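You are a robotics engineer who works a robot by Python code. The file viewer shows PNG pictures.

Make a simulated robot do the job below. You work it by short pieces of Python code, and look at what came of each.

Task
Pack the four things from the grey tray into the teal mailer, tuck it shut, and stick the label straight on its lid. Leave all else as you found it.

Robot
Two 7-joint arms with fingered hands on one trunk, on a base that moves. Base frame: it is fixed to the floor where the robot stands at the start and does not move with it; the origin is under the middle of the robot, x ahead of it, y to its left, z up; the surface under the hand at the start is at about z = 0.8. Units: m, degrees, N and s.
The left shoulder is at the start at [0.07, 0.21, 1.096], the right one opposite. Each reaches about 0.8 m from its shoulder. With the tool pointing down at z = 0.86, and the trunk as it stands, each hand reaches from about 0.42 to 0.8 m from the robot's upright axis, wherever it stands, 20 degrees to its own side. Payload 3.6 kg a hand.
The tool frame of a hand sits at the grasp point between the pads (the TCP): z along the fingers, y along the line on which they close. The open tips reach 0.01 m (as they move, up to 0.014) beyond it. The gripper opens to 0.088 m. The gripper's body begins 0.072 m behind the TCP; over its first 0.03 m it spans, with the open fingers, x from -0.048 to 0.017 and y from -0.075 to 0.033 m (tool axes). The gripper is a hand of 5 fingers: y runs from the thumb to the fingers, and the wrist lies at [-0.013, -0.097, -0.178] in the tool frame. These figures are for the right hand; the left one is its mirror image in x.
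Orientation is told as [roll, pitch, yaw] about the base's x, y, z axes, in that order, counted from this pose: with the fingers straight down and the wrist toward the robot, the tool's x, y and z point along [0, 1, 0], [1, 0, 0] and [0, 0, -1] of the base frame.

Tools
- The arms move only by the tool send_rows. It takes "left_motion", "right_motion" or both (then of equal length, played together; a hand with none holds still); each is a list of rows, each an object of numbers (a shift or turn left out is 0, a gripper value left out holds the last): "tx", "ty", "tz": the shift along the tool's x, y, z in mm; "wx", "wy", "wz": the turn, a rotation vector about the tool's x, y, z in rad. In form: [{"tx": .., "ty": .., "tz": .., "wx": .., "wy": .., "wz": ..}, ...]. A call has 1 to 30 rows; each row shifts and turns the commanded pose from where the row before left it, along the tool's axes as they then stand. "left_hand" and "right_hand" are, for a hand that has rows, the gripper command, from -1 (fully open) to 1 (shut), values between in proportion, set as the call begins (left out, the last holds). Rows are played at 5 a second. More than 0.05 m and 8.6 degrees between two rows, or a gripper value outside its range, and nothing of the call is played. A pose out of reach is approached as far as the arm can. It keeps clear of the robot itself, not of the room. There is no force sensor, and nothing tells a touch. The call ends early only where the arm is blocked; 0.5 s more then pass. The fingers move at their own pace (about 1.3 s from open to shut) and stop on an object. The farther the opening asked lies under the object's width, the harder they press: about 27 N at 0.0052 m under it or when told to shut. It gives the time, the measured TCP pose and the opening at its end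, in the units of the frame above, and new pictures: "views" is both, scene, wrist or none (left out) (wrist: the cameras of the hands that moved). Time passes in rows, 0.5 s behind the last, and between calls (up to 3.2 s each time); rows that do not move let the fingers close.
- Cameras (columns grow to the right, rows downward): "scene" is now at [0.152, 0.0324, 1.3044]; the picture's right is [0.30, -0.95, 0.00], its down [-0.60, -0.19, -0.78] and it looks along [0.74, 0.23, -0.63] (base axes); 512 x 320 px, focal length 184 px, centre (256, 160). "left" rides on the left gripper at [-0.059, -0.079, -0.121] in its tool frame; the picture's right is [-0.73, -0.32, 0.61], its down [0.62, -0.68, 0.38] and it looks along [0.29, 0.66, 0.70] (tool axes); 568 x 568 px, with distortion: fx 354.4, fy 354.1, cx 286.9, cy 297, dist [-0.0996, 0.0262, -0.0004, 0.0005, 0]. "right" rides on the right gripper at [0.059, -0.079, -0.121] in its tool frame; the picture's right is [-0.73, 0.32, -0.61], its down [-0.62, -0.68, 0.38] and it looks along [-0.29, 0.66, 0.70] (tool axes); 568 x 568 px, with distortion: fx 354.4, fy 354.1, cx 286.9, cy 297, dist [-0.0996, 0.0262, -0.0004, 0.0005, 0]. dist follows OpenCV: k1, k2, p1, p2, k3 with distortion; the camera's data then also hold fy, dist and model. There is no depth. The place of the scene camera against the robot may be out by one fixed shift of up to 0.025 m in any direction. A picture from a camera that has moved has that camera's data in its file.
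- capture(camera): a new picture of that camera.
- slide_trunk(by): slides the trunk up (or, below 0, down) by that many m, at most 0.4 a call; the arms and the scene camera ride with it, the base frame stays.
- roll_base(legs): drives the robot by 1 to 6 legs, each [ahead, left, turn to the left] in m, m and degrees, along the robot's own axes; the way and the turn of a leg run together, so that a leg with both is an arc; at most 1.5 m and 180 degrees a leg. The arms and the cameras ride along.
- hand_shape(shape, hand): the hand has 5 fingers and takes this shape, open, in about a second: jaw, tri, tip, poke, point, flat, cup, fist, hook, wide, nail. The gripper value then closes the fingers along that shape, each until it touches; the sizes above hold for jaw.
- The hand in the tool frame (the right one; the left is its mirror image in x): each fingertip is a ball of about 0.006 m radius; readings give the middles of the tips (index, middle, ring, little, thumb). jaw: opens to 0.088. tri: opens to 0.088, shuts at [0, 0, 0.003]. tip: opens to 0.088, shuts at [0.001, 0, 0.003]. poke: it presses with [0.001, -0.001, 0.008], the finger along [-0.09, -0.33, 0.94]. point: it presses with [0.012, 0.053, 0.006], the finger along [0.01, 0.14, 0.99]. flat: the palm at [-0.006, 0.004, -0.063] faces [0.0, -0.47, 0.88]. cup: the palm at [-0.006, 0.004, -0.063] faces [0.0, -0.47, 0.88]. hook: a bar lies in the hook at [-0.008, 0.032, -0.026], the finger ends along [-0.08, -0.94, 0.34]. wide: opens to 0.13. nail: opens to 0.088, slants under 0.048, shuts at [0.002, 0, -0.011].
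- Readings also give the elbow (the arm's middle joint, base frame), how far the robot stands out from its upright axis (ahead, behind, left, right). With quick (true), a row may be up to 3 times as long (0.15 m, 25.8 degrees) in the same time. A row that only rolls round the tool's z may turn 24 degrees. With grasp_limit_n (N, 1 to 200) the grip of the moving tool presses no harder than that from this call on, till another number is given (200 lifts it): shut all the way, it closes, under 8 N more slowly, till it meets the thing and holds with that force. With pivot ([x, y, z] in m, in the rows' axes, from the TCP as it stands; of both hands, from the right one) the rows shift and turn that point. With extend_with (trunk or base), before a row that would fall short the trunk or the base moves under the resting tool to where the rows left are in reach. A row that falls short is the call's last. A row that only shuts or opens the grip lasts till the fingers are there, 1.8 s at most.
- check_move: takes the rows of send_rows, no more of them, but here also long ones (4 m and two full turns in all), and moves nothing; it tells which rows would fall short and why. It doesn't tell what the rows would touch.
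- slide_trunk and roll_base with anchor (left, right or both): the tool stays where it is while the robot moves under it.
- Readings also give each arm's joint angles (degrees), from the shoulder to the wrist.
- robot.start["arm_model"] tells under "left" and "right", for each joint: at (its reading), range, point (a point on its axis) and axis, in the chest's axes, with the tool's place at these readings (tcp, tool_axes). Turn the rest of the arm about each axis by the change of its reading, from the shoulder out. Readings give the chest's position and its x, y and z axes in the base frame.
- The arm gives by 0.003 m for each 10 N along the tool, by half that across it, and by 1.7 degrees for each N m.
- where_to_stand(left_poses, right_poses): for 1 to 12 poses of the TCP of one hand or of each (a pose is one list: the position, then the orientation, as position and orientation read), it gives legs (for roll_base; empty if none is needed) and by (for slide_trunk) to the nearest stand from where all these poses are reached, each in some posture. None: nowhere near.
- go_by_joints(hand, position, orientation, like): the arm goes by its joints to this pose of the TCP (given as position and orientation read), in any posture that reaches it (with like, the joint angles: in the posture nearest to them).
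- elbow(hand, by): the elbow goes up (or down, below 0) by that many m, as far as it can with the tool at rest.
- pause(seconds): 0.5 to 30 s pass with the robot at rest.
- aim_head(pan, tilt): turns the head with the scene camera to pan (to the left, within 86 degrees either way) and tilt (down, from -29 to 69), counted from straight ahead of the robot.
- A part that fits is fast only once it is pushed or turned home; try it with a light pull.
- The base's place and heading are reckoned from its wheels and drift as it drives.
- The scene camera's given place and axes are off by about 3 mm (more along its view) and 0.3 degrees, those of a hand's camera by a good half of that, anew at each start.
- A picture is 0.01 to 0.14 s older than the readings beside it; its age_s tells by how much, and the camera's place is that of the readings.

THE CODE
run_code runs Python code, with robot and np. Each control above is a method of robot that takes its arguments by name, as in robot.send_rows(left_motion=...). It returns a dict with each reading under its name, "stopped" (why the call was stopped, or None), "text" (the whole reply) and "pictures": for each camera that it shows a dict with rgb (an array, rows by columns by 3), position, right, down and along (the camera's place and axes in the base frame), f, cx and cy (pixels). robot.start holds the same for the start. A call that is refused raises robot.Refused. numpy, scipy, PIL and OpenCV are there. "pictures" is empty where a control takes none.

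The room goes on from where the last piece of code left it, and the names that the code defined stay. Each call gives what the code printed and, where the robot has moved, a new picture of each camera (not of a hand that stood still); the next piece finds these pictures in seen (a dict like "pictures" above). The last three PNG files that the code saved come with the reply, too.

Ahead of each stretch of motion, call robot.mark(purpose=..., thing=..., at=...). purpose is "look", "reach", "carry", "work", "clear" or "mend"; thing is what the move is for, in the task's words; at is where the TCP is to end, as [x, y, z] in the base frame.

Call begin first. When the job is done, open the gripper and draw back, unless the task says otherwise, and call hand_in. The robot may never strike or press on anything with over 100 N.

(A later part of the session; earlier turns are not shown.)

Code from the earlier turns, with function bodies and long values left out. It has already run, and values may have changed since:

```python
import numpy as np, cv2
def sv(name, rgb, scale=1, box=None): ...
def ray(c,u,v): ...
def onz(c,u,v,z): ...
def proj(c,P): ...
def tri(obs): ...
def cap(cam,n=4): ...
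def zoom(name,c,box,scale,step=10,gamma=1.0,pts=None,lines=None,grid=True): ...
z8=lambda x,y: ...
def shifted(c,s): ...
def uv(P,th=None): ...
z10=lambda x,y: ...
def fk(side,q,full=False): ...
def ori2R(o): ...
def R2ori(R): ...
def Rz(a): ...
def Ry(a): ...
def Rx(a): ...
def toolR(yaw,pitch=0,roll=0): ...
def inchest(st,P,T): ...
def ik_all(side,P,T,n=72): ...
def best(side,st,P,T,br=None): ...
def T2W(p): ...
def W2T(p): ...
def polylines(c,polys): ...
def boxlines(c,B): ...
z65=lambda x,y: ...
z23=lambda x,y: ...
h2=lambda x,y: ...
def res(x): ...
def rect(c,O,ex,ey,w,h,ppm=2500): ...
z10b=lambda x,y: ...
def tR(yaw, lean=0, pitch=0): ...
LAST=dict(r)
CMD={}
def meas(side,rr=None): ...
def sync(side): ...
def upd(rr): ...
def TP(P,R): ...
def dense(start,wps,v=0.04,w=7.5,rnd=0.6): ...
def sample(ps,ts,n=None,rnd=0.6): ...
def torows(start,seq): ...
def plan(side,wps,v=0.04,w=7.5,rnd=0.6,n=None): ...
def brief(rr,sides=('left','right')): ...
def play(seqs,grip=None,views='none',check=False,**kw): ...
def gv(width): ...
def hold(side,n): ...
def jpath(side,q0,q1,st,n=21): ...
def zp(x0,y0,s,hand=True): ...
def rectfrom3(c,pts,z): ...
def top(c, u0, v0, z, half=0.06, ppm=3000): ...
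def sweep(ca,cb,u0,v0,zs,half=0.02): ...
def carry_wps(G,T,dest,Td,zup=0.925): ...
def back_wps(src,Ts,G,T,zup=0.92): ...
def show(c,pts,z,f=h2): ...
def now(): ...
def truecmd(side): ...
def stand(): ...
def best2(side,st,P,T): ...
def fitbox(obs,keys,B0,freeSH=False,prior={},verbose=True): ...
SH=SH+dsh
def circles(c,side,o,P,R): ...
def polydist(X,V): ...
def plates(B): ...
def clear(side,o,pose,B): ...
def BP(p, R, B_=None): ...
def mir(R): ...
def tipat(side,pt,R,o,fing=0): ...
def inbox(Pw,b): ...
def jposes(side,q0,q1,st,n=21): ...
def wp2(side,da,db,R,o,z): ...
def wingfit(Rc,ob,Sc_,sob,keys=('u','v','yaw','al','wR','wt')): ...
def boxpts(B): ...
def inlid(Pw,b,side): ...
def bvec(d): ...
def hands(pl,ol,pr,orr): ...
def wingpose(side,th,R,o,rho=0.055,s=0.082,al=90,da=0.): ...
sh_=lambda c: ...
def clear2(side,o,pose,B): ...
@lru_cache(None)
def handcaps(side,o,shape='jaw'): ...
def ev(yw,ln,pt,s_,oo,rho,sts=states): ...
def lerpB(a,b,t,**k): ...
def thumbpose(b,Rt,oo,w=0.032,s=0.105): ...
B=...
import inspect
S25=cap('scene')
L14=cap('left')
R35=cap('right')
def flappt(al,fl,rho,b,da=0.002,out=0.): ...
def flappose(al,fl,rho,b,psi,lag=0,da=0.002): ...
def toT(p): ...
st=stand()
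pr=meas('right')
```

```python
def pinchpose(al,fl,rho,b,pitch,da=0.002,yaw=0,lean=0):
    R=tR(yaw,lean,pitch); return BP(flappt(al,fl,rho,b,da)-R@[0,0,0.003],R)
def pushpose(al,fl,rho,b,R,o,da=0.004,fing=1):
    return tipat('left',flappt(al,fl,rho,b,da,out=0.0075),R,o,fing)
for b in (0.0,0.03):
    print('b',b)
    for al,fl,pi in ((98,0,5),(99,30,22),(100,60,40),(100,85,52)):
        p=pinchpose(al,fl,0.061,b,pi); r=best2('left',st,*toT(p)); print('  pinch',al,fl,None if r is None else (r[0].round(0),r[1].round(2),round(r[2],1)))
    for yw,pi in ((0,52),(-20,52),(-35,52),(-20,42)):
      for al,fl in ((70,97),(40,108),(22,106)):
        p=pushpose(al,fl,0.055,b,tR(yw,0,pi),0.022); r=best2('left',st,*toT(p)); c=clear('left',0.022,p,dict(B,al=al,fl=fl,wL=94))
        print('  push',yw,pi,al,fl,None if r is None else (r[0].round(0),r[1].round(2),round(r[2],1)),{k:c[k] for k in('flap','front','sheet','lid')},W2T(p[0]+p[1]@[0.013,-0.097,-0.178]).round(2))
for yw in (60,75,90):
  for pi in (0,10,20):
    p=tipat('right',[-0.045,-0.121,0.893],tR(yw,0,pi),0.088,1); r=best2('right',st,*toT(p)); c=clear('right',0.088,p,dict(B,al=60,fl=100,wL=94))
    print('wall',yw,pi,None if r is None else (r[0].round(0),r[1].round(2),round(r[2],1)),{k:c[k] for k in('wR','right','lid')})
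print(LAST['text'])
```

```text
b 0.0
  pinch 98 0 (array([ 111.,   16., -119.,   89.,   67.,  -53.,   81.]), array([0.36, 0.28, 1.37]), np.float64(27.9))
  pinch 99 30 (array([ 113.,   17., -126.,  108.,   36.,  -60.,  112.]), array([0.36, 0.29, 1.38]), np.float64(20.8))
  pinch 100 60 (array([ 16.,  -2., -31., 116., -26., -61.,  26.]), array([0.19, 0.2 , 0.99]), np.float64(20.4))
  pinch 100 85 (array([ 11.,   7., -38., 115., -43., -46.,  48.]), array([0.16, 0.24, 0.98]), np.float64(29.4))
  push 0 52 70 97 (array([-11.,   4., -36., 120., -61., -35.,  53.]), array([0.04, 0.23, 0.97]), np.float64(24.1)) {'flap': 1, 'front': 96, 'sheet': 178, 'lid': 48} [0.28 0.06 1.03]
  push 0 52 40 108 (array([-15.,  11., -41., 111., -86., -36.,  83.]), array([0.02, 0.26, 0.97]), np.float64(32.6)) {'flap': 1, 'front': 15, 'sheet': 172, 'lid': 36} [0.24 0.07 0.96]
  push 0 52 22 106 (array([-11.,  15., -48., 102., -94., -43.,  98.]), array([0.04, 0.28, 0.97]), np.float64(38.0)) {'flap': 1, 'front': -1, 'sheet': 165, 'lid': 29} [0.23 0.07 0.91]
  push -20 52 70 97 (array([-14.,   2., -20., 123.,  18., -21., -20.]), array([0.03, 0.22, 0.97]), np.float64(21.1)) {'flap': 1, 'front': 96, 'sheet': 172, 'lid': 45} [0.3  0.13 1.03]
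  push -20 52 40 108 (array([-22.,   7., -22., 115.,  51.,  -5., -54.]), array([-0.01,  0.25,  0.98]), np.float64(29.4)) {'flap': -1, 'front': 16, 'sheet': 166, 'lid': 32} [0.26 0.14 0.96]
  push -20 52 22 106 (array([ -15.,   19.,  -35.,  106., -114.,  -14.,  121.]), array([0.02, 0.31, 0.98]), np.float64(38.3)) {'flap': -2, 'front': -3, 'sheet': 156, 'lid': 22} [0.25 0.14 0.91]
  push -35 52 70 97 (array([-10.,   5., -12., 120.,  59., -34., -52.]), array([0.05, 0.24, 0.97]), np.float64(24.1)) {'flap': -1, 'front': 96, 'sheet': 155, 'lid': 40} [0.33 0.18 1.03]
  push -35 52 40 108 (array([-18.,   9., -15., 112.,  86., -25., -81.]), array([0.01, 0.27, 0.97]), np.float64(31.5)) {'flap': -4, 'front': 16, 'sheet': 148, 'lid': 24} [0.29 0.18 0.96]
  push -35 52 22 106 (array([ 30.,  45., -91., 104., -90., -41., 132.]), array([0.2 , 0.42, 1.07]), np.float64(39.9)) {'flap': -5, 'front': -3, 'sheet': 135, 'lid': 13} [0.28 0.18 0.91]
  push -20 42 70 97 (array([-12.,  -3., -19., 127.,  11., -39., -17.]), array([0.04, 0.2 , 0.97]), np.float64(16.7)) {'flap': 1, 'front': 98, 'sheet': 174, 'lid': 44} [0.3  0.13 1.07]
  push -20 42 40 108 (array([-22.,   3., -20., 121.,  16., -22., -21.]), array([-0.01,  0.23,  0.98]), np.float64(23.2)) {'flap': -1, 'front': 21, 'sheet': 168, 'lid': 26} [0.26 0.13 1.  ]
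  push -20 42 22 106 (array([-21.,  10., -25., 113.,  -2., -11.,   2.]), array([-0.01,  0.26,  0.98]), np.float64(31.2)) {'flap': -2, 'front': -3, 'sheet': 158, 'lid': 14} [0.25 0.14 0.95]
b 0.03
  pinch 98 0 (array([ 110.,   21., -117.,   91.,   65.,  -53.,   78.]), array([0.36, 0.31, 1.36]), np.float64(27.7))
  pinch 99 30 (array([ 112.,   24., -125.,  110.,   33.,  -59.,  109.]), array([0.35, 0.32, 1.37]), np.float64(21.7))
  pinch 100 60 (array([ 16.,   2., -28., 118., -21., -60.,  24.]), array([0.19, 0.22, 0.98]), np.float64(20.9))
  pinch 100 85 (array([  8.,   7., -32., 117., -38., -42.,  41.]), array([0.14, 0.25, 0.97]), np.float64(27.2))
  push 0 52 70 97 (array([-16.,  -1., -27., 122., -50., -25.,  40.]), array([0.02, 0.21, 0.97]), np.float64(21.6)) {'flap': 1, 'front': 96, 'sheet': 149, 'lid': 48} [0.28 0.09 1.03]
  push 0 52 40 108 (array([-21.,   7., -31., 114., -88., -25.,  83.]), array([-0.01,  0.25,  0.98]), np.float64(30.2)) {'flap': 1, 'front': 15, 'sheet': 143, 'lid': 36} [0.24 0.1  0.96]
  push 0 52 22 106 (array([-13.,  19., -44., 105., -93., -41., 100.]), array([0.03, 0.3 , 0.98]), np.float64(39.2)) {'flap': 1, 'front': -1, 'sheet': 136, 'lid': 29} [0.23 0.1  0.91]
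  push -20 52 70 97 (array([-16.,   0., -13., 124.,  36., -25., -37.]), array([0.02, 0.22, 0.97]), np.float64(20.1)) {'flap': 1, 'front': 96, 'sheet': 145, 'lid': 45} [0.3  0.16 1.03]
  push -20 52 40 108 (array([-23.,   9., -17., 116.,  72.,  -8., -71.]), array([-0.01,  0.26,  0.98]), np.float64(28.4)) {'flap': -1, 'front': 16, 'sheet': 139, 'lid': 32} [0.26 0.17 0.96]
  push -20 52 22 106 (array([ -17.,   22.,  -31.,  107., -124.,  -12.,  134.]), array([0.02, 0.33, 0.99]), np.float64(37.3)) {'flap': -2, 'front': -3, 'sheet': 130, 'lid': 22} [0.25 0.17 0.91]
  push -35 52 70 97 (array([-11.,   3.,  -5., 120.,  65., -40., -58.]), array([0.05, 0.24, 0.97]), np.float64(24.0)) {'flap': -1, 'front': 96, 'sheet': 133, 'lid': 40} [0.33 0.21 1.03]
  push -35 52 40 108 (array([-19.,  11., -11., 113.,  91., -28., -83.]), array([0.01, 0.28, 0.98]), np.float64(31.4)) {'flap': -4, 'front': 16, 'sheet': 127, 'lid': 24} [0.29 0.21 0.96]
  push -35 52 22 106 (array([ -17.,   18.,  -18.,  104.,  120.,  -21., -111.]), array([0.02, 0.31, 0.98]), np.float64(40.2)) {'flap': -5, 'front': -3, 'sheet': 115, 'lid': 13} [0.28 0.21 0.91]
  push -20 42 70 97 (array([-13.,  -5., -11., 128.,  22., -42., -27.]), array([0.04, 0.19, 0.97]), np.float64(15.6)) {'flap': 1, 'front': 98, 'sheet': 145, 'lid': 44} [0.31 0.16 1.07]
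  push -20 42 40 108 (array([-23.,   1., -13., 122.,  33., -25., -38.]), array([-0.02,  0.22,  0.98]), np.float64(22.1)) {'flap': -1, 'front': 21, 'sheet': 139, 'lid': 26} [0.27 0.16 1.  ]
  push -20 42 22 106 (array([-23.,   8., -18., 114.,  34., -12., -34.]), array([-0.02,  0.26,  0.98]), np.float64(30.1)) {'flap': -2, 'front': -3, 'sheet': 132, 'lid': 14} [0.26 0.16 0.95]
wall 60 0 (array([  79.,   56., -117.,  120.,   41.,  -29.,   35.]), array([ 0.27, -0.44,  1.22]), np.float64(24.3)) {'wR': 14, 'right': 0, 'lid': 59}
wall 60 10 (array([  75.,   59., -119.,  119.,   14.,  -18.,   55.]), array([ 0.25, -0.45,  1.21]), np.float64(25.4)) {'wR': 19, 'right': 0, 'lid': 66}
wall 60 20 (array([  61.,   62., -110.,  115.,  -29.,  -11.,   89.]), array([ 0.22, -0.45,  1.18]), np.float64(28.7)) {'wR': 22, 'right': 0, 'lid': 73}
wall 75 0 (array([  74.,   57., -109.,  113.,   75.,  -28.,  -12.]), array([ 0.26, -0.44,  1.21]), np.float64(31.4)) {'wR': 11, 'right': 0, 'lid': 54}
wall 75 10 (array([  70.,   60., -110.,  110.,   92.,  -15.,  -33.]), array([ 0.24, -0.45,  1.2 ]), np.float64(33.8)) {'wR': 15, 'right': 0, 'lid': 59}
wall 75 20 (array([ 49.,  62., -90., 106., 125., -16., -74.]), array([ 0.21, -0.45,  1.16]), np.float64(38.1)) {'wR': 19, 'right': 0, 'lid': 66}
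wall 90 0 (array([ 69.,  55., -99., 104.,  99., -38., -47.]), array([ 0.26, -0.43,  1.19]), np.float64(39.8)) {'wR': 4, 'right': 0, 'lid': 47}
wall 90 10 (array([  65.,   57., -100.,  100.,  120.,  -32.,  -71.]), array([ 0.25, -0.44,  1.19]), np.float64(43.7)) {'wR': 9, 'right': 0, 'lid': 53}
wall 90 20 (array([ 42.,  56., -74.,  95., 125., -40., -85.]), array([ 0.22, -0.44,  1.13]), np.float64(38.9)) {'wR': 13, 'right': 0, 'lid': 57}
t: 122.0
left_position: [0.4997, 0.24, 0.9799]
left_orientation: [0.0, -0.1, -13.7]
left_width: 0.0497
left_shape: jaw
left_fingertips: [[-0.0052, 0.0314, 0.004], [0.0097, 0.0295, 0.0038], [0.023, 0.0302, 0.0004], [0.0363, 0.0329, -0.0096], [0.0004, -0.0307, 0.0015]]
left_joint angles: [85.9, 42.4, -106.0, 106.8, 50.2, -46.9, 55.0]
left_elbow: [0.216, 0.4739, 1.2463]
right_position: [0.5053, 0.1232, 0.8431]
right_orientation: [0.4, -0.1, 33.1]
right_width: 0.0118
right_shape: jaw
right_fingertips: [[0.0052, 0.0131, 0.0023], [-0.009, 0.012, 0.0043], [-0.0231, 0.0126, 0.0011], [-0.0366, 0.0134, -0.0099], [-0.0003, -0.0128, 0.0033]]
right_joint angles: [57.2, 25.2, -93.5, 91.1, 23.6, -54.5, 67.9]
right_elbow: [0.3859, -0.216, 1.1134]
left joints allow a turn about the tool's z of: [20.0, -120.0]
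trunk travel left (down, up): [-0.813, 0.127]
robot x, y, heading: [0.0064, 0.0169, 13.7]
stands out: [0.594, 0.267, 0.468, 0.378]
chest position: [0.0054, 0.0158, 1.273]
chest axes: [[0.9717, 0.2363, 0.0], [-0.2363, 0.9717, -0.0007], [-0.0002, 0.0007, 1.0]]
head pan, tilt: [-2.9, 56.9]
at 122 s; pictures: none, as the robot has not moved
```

```python
print(truecmd('left'),truecmd('right'))
for s in ('left','right'):
    print(s,inbox(meas(s)[0],B).round(4),inbox(CMD[s][0],B).round(4),R2ori(Rz(-13.5-B['yaw'])@CMD[s][1]).round(1))
B.update(wL=94,al=98,da=0.002)
RL=mir(tR(21))
wl=[wingpose('left',120,RL,0.05,0.056,0.086,100,0.003)+(0.025,),wingpose('left',100,RL,0.05,0.056,0.086,98,0.002)+(0.025,),wingpose('left',75,RL,0.05,0.058,0.092,98,0.002)+(0.025,)]
pre=pinchpose(98,0,0.061,0.02,12); pre=(pre[0]+[0,0,0.036],pre[1])
wl+=[BP([0.03,0.135,1.06],tR(-16,0,3)),BP([0.06,0.075,1.13],tR(-7,0,8)),pre]
sl=plan('left',wl,v=0.04)
RW=tR(85,0,8); hov=tipat('right',[-0.047,-0.121,0.893+0.022],RW,0.07,1)
wr=[BP([0.005,-0.033,0.885],tR(32))+(0.03,),BP([-0.045,-0.075,0.92],tR(56,0,3)),hov]
sr=plan('right',wr,v=0.04,w=8)
k=4; sr=hold('right',k)+sr
n=max(len(sl),len(sr)); print(len(sl),len(sr))
sl=sl+[sl[-1]]*(n-len(sl)); sr=sr+[sr[-1]]*(n-len(sr))
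for i in range(n):
    cl=clear('left',0.05,sl[i],B); cr=clear('right',0.012,sr[i],B)
    print(i,inbox(sl[i][0],B).round(3),{k:cl[k] for k in('wL','flap','lid','sheet')},inbox(sr[i][0],B).round(3),{k:cr[k] for k in('wR','right','front','lid')},hands(sl[i],0.05,sr[i],0.012))
_=play({'left':sl,'right':sr},check=True)
```

```text
[-0.27   -0.9405 -0.0501] [ 0.2546 -0.3409 -0.6909]
left [0.0231 0.0867 0.9799] [0.0238 0.0859 0.9813] [  0.   0. -21.]
right [ 0.0137 -0.0299  0.8431] [ 0.0147 -0.0312  0.8358] [ 0.4  0.  25.6]
11 15
0 [0.023 0.089 0.982] {'wL': -9, 'flap': 22, 'lid': 17, 'sheet': 75} [ 0.015 -0.031  0.836] {'wR': 29, 'right': 54, 'front': 54, 'lid': 12} 98
1 [0.018 0.104 0.983] {'wL': -7, 'flap': 31, 'lid': 25, 'sheet': 60} [ 0.015 -0.031  0.836] {'wR': 29, 'right': 54, 'front': 54, 'lid': 12} 110
2 [0.012 0.126 0.987] {'wL': -7, 'flap': 45, 'lid': 37, 'sheet': 40} [ 0.015 -0.031  0.836] {'wR': 29, 'right': 54, 'front': 54, 'lid': 12} 130
3 [0.015 0.138 1.006] {'wL': 3, 'flap': 45, 'lid': 41, 'sheet': 30} [ 0.015 -0.031  0.836] {'wR': 29, 'right': 54, 'front': 54, 'lid': 12} 152
4 [0.025 0.136 1.041] {'wL': 13, 'flap': 37, 'lid': 38, 'sheet': 44} [ 0.014 -0.031  0.84 ] {'wR': 29, 'right': 55, 'front': 57, 'lid': 12} 167
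5 [0.036 0.121 1.074] {'wL': 41, 'flap': 28, 'lid': 42, 'sheet': 62} [ 0.01  -0.032  0.858] {'wR': 25, 'right': 59, 'front': 58, 'lid': 17} 166
6 [0.049 0.098 1.103] {'wL': 68, 'flap': 19, 'lid': 61, 'sheet': 96} [ 0.002 -0.036  0.882] {'wR': 23, 'right': 57, 'front': 54, 'lid': 27} 157
7 [0.065 0.072 1.126] {'wL': 94, 'flap': 14, 'lid': 82, 'sheet': 131} [-0.012 -0.048  0.897] {'wR': 19, 'right': 53, 'front': 48, 'lid': 42} 160
8 [0.088 0.044 1.135] {'wL': 111, 'flap': 18, 'lid': 89, 'sheet': 164} [-0.028 -0.061  0.908] {'wR': 18, 'right': 48, 'front': 37, 'lid': 60} 162
9 [0.106 0.024 1.138] {'wL': 124, 'flap': 30, 'lid': 84, 'sheet': 187} [-0.042 -0.077  0.917] {'wR': 17, 'right': 36, 'front': 31, 'lid': 75} 167
10 [0.11  0.02  1.138] {'wL': 126, 'flap': 27, 'lid': 84, 'sheet': 191} [-0.049 -0.098  0.918] {'wR': 15, 'right': 22, 'front': 28, 'lid': 83} 183
11 [0.11  0.02  1.138] {'wL': 126, 'flap': 27, 'lid': 84, 'sheet': 191} [-0.053 -0.12   0.916] {'wR': 16, 'right': 17, 'front': 25, 'lid': 88} 197
12 [0.11  0.02  1.138] {'wL': 126, 'flap': 27, 'lid': 84, 'sheet': 191} [-0.056 -0.143  0.914] {'wR': 27, 'right': 19, 'front': 26, 'lid': 95} 212
13 [0.11  0.02  1.138] {'wL': 126, 'flap': 27, 'lid': 84, 'sheet': 191} [-0.059 -0.158  0.913] {'wR': 38, 'right': 26, 'front': 29, 'lid': 102} 223
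14 [0.11  0.02  1.138] {'wL': 126, 'flap': 27, 'lid': 84, 'sheet': 191} [-0.06  -0.161  0.912] {'wR': 40, 'right': 28, 'front': 31, 'lid': 103} 225
{'left': 15, 'right': 15} every row is in reach
left fingertips at the last pose, as now bent (base frame): [[0.625, 0.183, 1.14], [0.622, 0.197, 1.141], [0.621, 0.21, 1.144], [0.619, 0.223, 1.154], [0.564, 0.18, 1.129]]
right fingertips at the last pose, as now bent (base frame): [[0.444, -0.003, 0.911], [0.458, -0.003, 0.91], [0.472, -0.003, 0.913], [0.485, -0.003, 0.924], [0.45, -0.029, 0.907]]
at 122 s; pictures: scene
```

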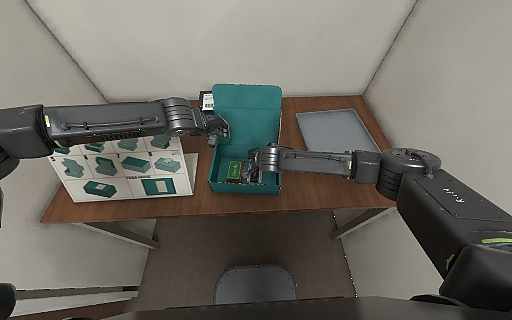

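```python
robot.mark(purpose='reach',thing='front flap of the teal mailer (left hand) and its right wall (right hand)',at=[float(x) for x in sl[-1][0]])
r=play({'left':sl,'right':sr})
S26=cap('scene'); L15=cap('left'); R36=cap('right')
zoom('s.png',S26,(150,20,350,220),5,20,0.8,lines=boxlines(shifted(S26,SH),B))
zoom('l.png',L15,(0,0,568,568),2,50,0.8,lines=boxlines(L15,B))
zoom('r.png',R36,(0,0,568,568),2,50,0.8,lines=boxlines(R36,B))
```

```text
t 126.3 stopped None chest z 1.2728
  left T [0.6203 0.0394 1.1375] ori [ -0.  -12.   -6.3] w 0.05 err mm [-0.5 -1.8 -0.7] deg 0.2 q [98.0, 25.6, -96.9, 97.2, 49.5, -67.9, 75.8] elb [0.365 0.334 1.306]
  right T [ 0.4329 -0.121   0.9122] ori [-0.3 -7.6 78.8] w 0.0124 err mm [-0.3 -0.3 -0.1] deg 0.5 q [78.9, 57.2, -113.8, 108.8, 110.9, -23.3, -52.3] elb [ 0.261 -0.438  1.226]
  NOTE ["left joints allow a turn about the tool's z of: [110.0, -80.0]", "right joints allow a turn about the tool's z of: [0.0, -170.0]"]
at 126 s; pictures: scene, right, left, s.png, l.png, r.png
```

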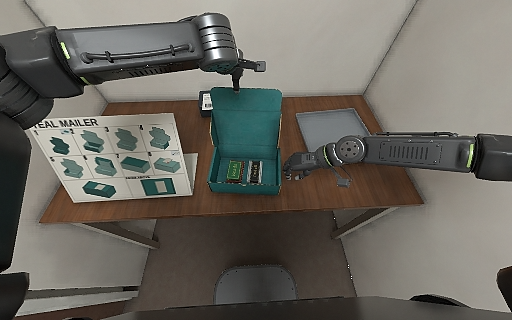

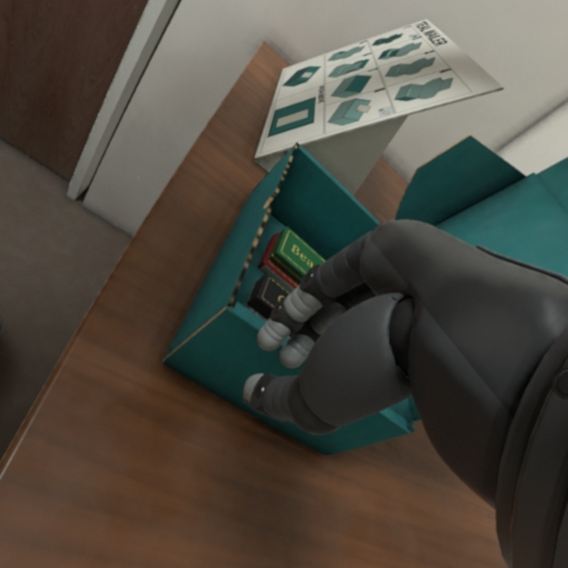

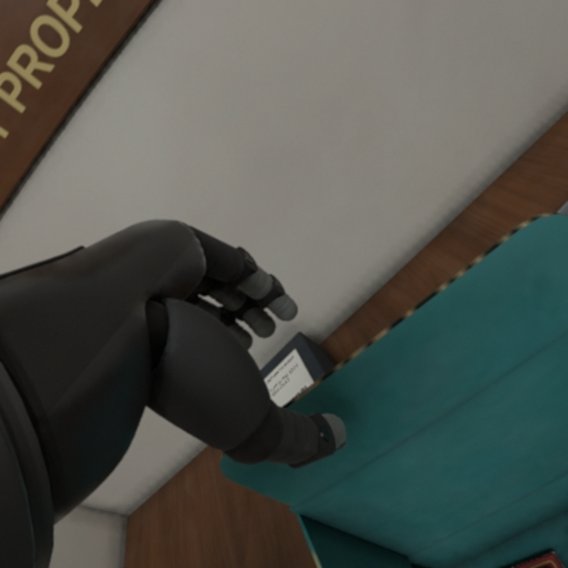

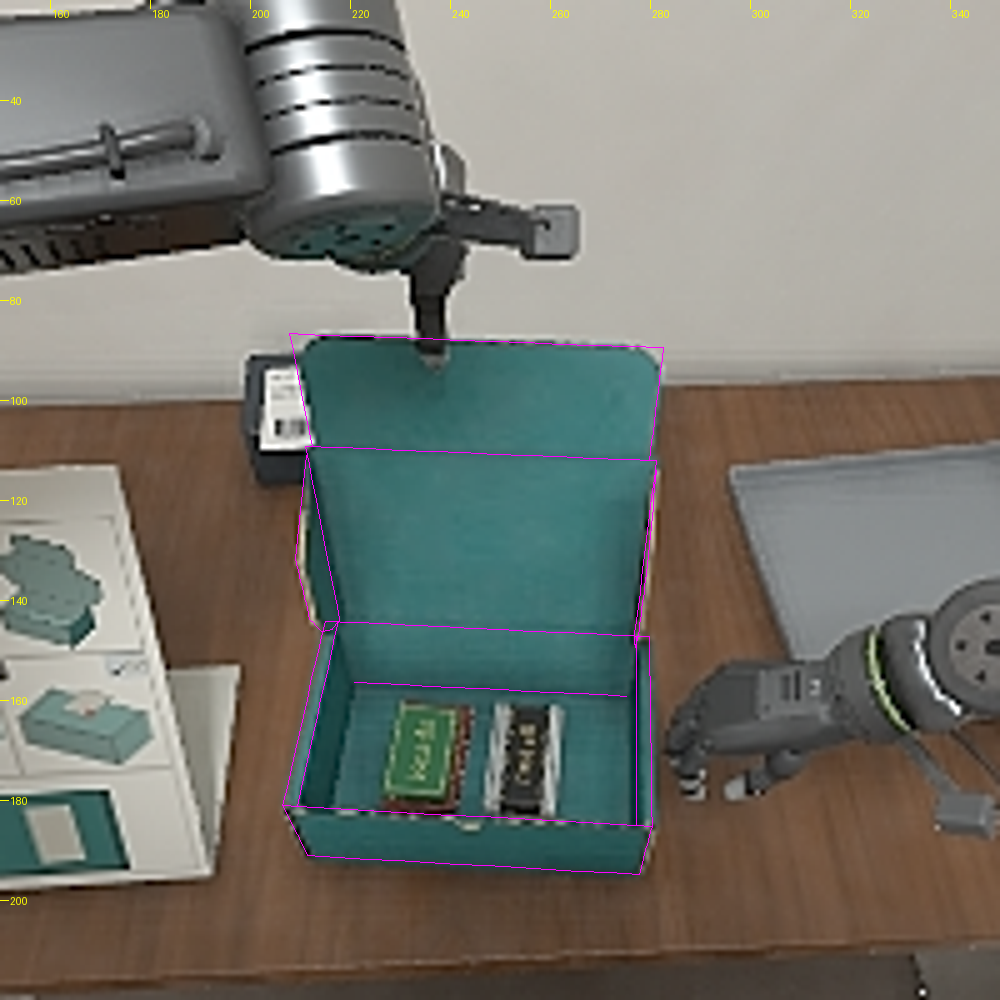

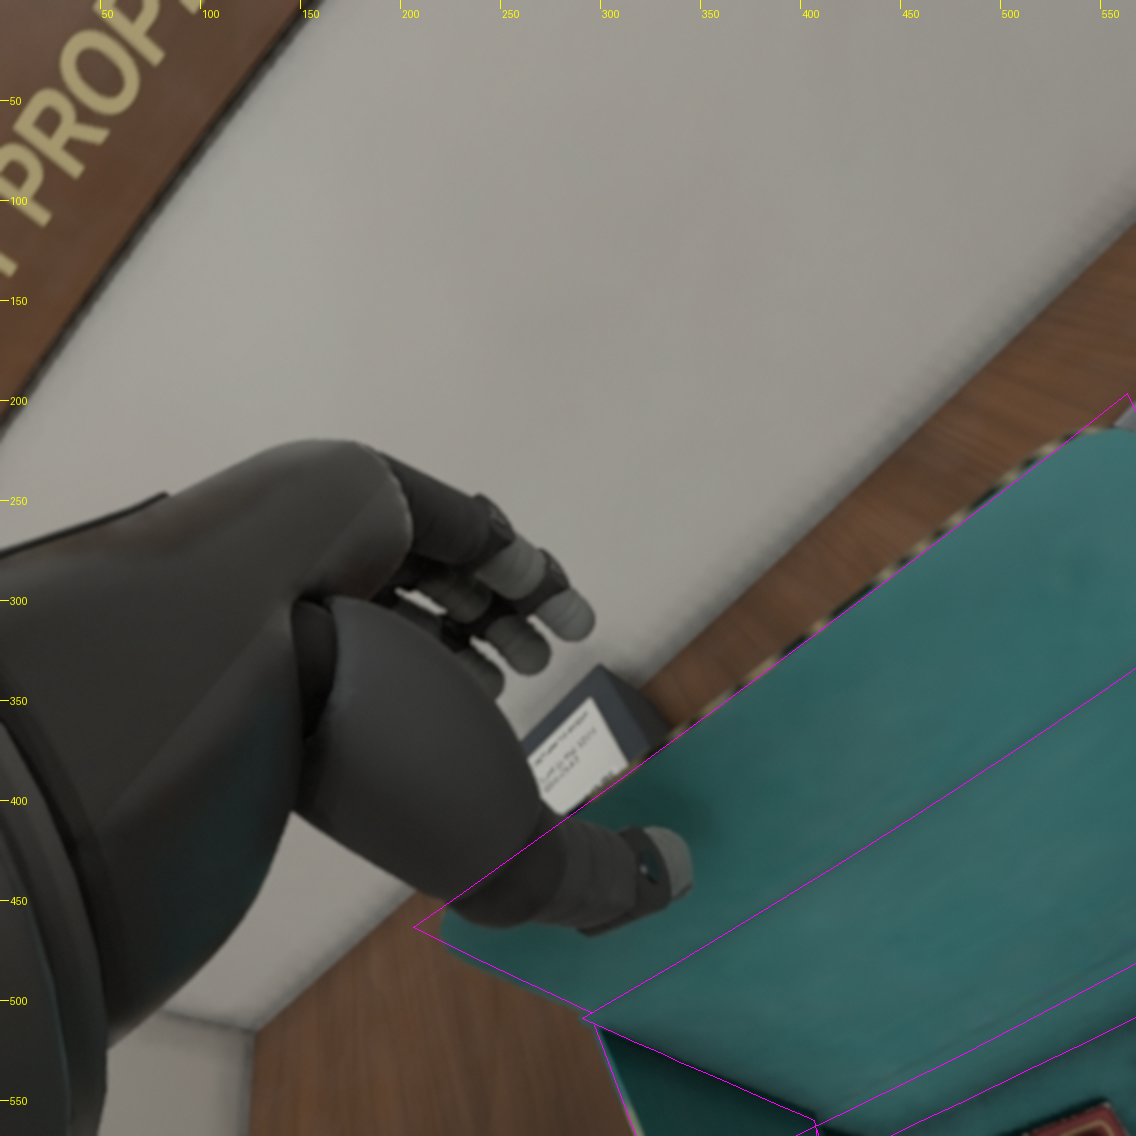

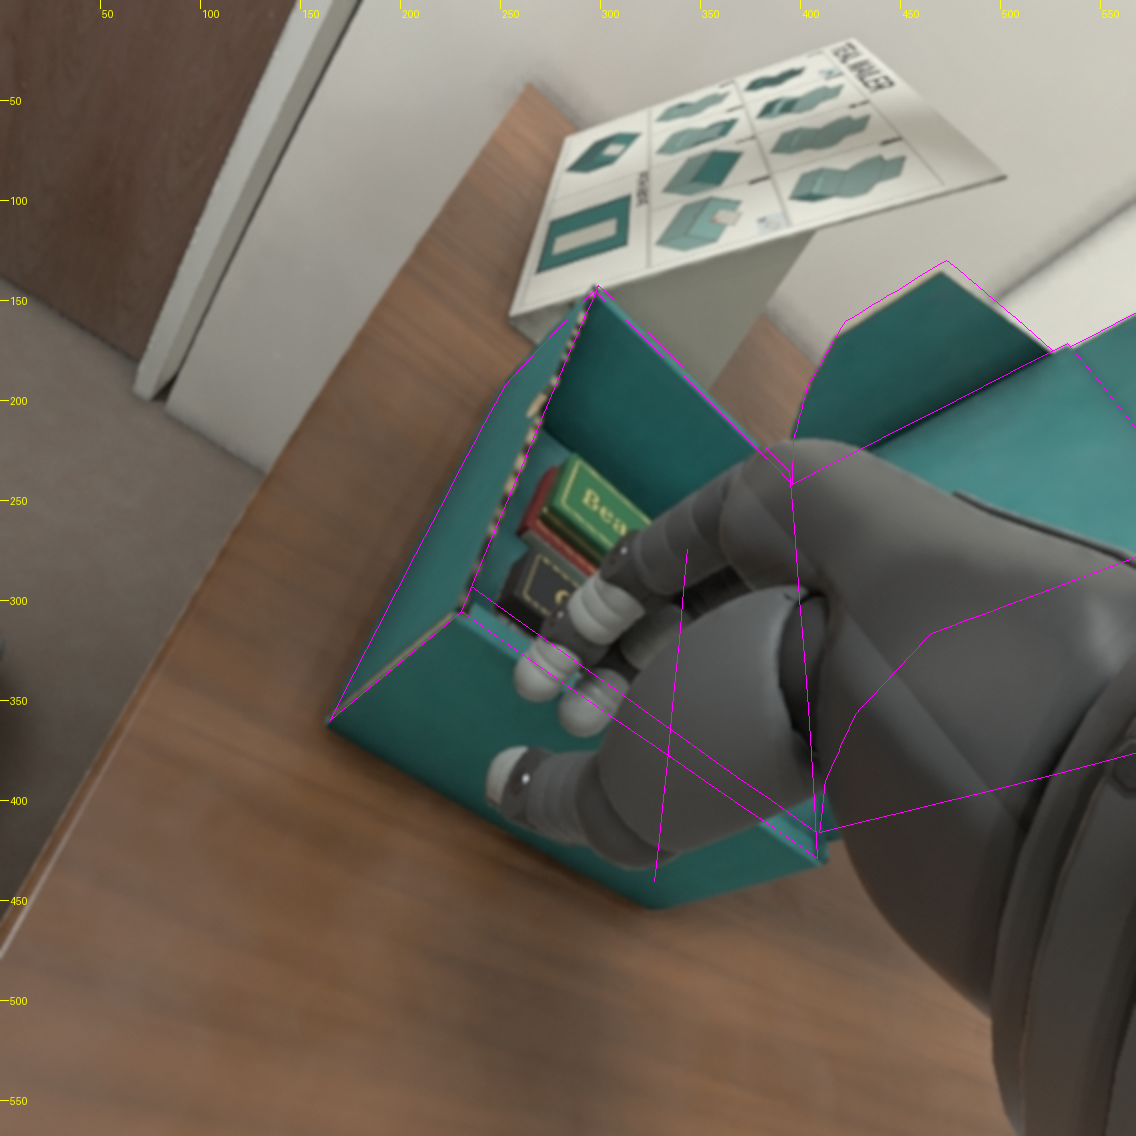

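```python
print(truecmd('left'),truecmd('right'))
def pinchpose(al,fl,rho,b,pitch,da=0.002,yaw=0,lean=0):
    R=tR(yaw,lean,pitch); return BP(flappt(al,fl,rho,b,da,out=0.0015)-R@[0,0,0.003],R)
pin=pinchpose(98,0,0.060,0.02,14)
wallp=lambda dz:tipat('right',[-0.047,-0.1198,0.893+dz],RW,0.07,1)
sr=[wallp(0.021),wallp(0.017),wallp(0.012),wallp(0.007),wallp(0.002),wallp(-0.002),wallp(-0.005)]
sl=plan('left',[pin],v=0.012,n=7)
robot.mark(purpose='reach',thing='front flap of the teal mailer (left hand) and its right wall (right hand)',at=[float(x) for x in pin[0]])
r=play({'left':sl,'right':sr},grip={'left':gv(0.026),'right':gv(0.07)},grasp_limit_n=200)
print(r['right_fingertips'],r['left_fingertips'],truecmd('right'))
P,R=meas('right'); print([inbox(P+R@np.array(f),B).round(4) for f in r['right_fingertips']])
L16=cap('left'); R37=cap('right')
zoom('l.png',L16,(150,200,450,500),3.5,25,0.8,lines=boxlines(L16,B))
zoom('r.png',R37,(150,200,450,500),3.5,25,0.8,lines=boxlines(R37,B))
```

```text
[-0.6146 -1.0442 -0.6931] [-0.3523 -0.1084 -0.0162]
t 128.3 stopped None chest z 1.276
  left T [0.6219 0.0409 1.1003] ori [  0.3 -13.9  -6.4] w 0.0251 err mm [-0.1 -0.1 -0.7] deg 0.4 q [94.1, 25.5, -99.7, 97.7, 41.8, -65.6, 80.5] elb [0.367 0.334 1.292]
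  right T [ 0.4333 -0.1206  0.8891] ori [-0.5 -8.2 78.8] w 0.0697 err mm [-0.  -1.   3.8] deg 0.5 q [73.3, 55.7, -111.6, 105.3, 112.8, -21.6, -57.4] elb [ 0.262 -0.432  1.21 ]
  NOTE ["left joints allow a turn about the tool's z of: [50.0, -90.0]", "right joints allow a turn about the tool's z of: [0.0, -170.0]"]
[[0.0046, 0.0412, 0.0035], [-0.009, 0.0414, 0.0025], [-0.0236, 0.0407, 0.0001], [-0.0364, 0.042, -0.0125], [0.0002, -0.0421, 0.003]] [[-0.006, 0.0179, 0.0038], [0.0102, 0.0198, 0.0022], [0.0228, 0.0193, -0.0001], [0.0362, 0.0205, -0.0101], [-0.0002, -0.021, 0.0015]] [-0.8301 -0.348  -0.3673]
[array([-0.0604, -0.1194,  0.8915]), array([-0.0468, -0.1205,  0.8926]), array([-0.0324, -0.1229,  0.895 ]), array([-0.0198, -0.1245,  0.9078]), array([-0.0633, -0.202 ,  0.8801])]
at 128 s; pictures: scene, right, left, l.png, r.png
```

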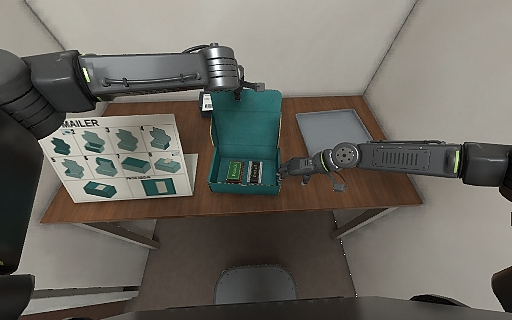

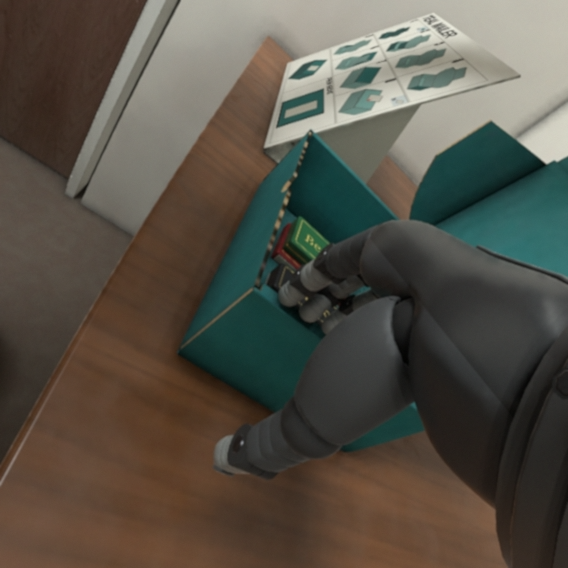

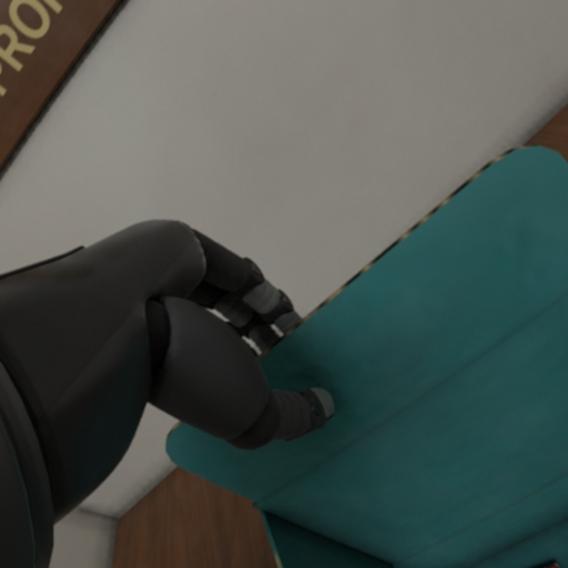

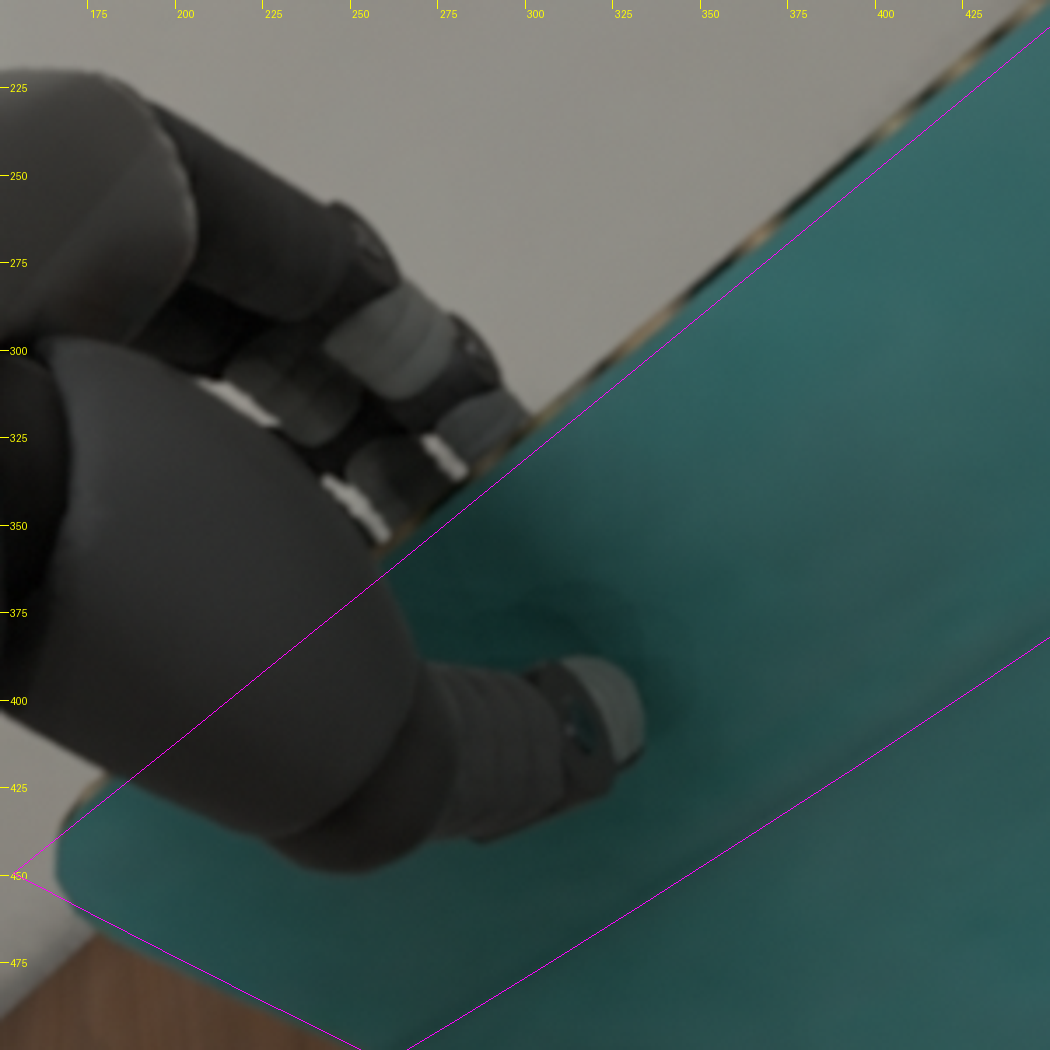

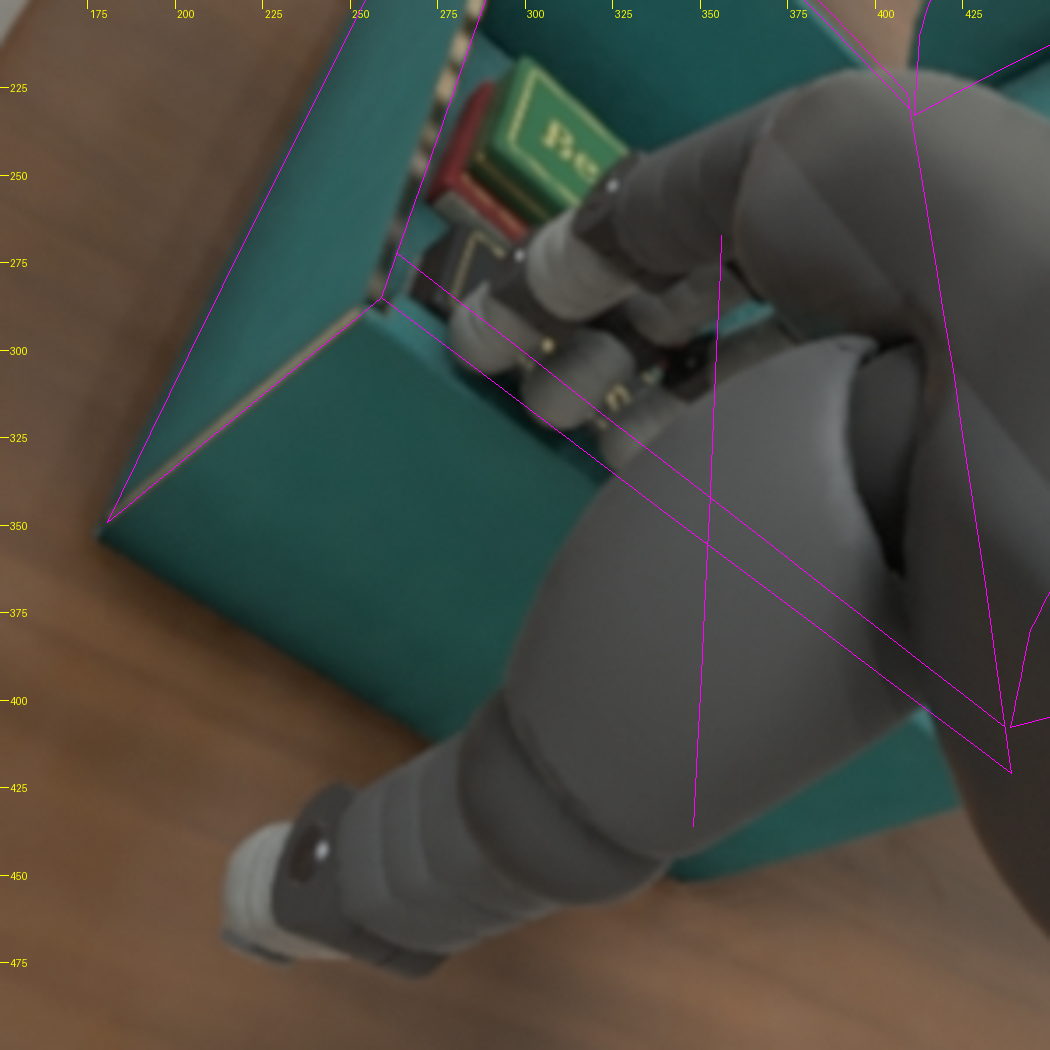

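```python
key=[(98.5,0,14),(98,10,16),(98,22,20),(98,35,26),(98.5,48,32),(99,60,38),(99,72,44),(99,84,50)]
wps=[pinchpose(al,fl,0.060,0.02,pi) for al,fl,pi in key]
sl=plan('left',wps[1:],v=0.011,w=5)
print(len(sl))
robot.mark(purpose='work',thing='fold the front flap of the teal mailer',at=[float(x) for x in wps[-1][0]])
_=play({'left':sl},check=True)
r=play({'left':hold('left',3)+sl},grip={'left':1},grasp_limit_n=6)
B.update(al=99,fl=84)
print(r['left_fingertips'])
S27=cap('scene'); L17=cap('left'); R38=cap('right')
zoom('s.png',S27,(150,20,350,220),5,20,0.8,lines=boxlines(shifted(S27,SH),B))
zoom('l.png',L17,(0,0,568,568),2,50,0.8,lines=boxlines(L17,B))
zoom('r.png',R38,(0,0,568,568),2,50,0.8,lines=boxlines(R38,B))
```

```text
11
{'left': 11} every row is in reach
left fingertips at the last pose, as now bent (base frame): [[0.544, 0.173, 1.068], [0.542, 0.187, 1.069], [0.539, 0.2, 1.072], [0.53, 0.212, 1.079], [0.518, 0.174, 1.04]]
t 132.8 stopped None chest z 1.275
  left T [0.5519 0.0454 1.0618] ori [  0.6 -49.9  -7. ] w 0.001 err mm [-4.3 -2.7  4.5] deg 0.6 q [57.0, 33.1, -88.7, 118.2, -29.4, -78.6, 90.8] elb [0.308 0.37  1.124]
  NOTE ["left joints allow a turn about the tool's z of: [110.0, -50.0]"]
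[[-0.0049, 0.0033, 0.0028], [0.0096, 0.0052, 0.0027], [0.0242, 0.0033, 0.0009], [0.0359, 0.0052, -0.0101], [0.0002, -0.0089, 0.0019]]
at 133 s; pictures: scene, left, s.png, l.png, r.png
```

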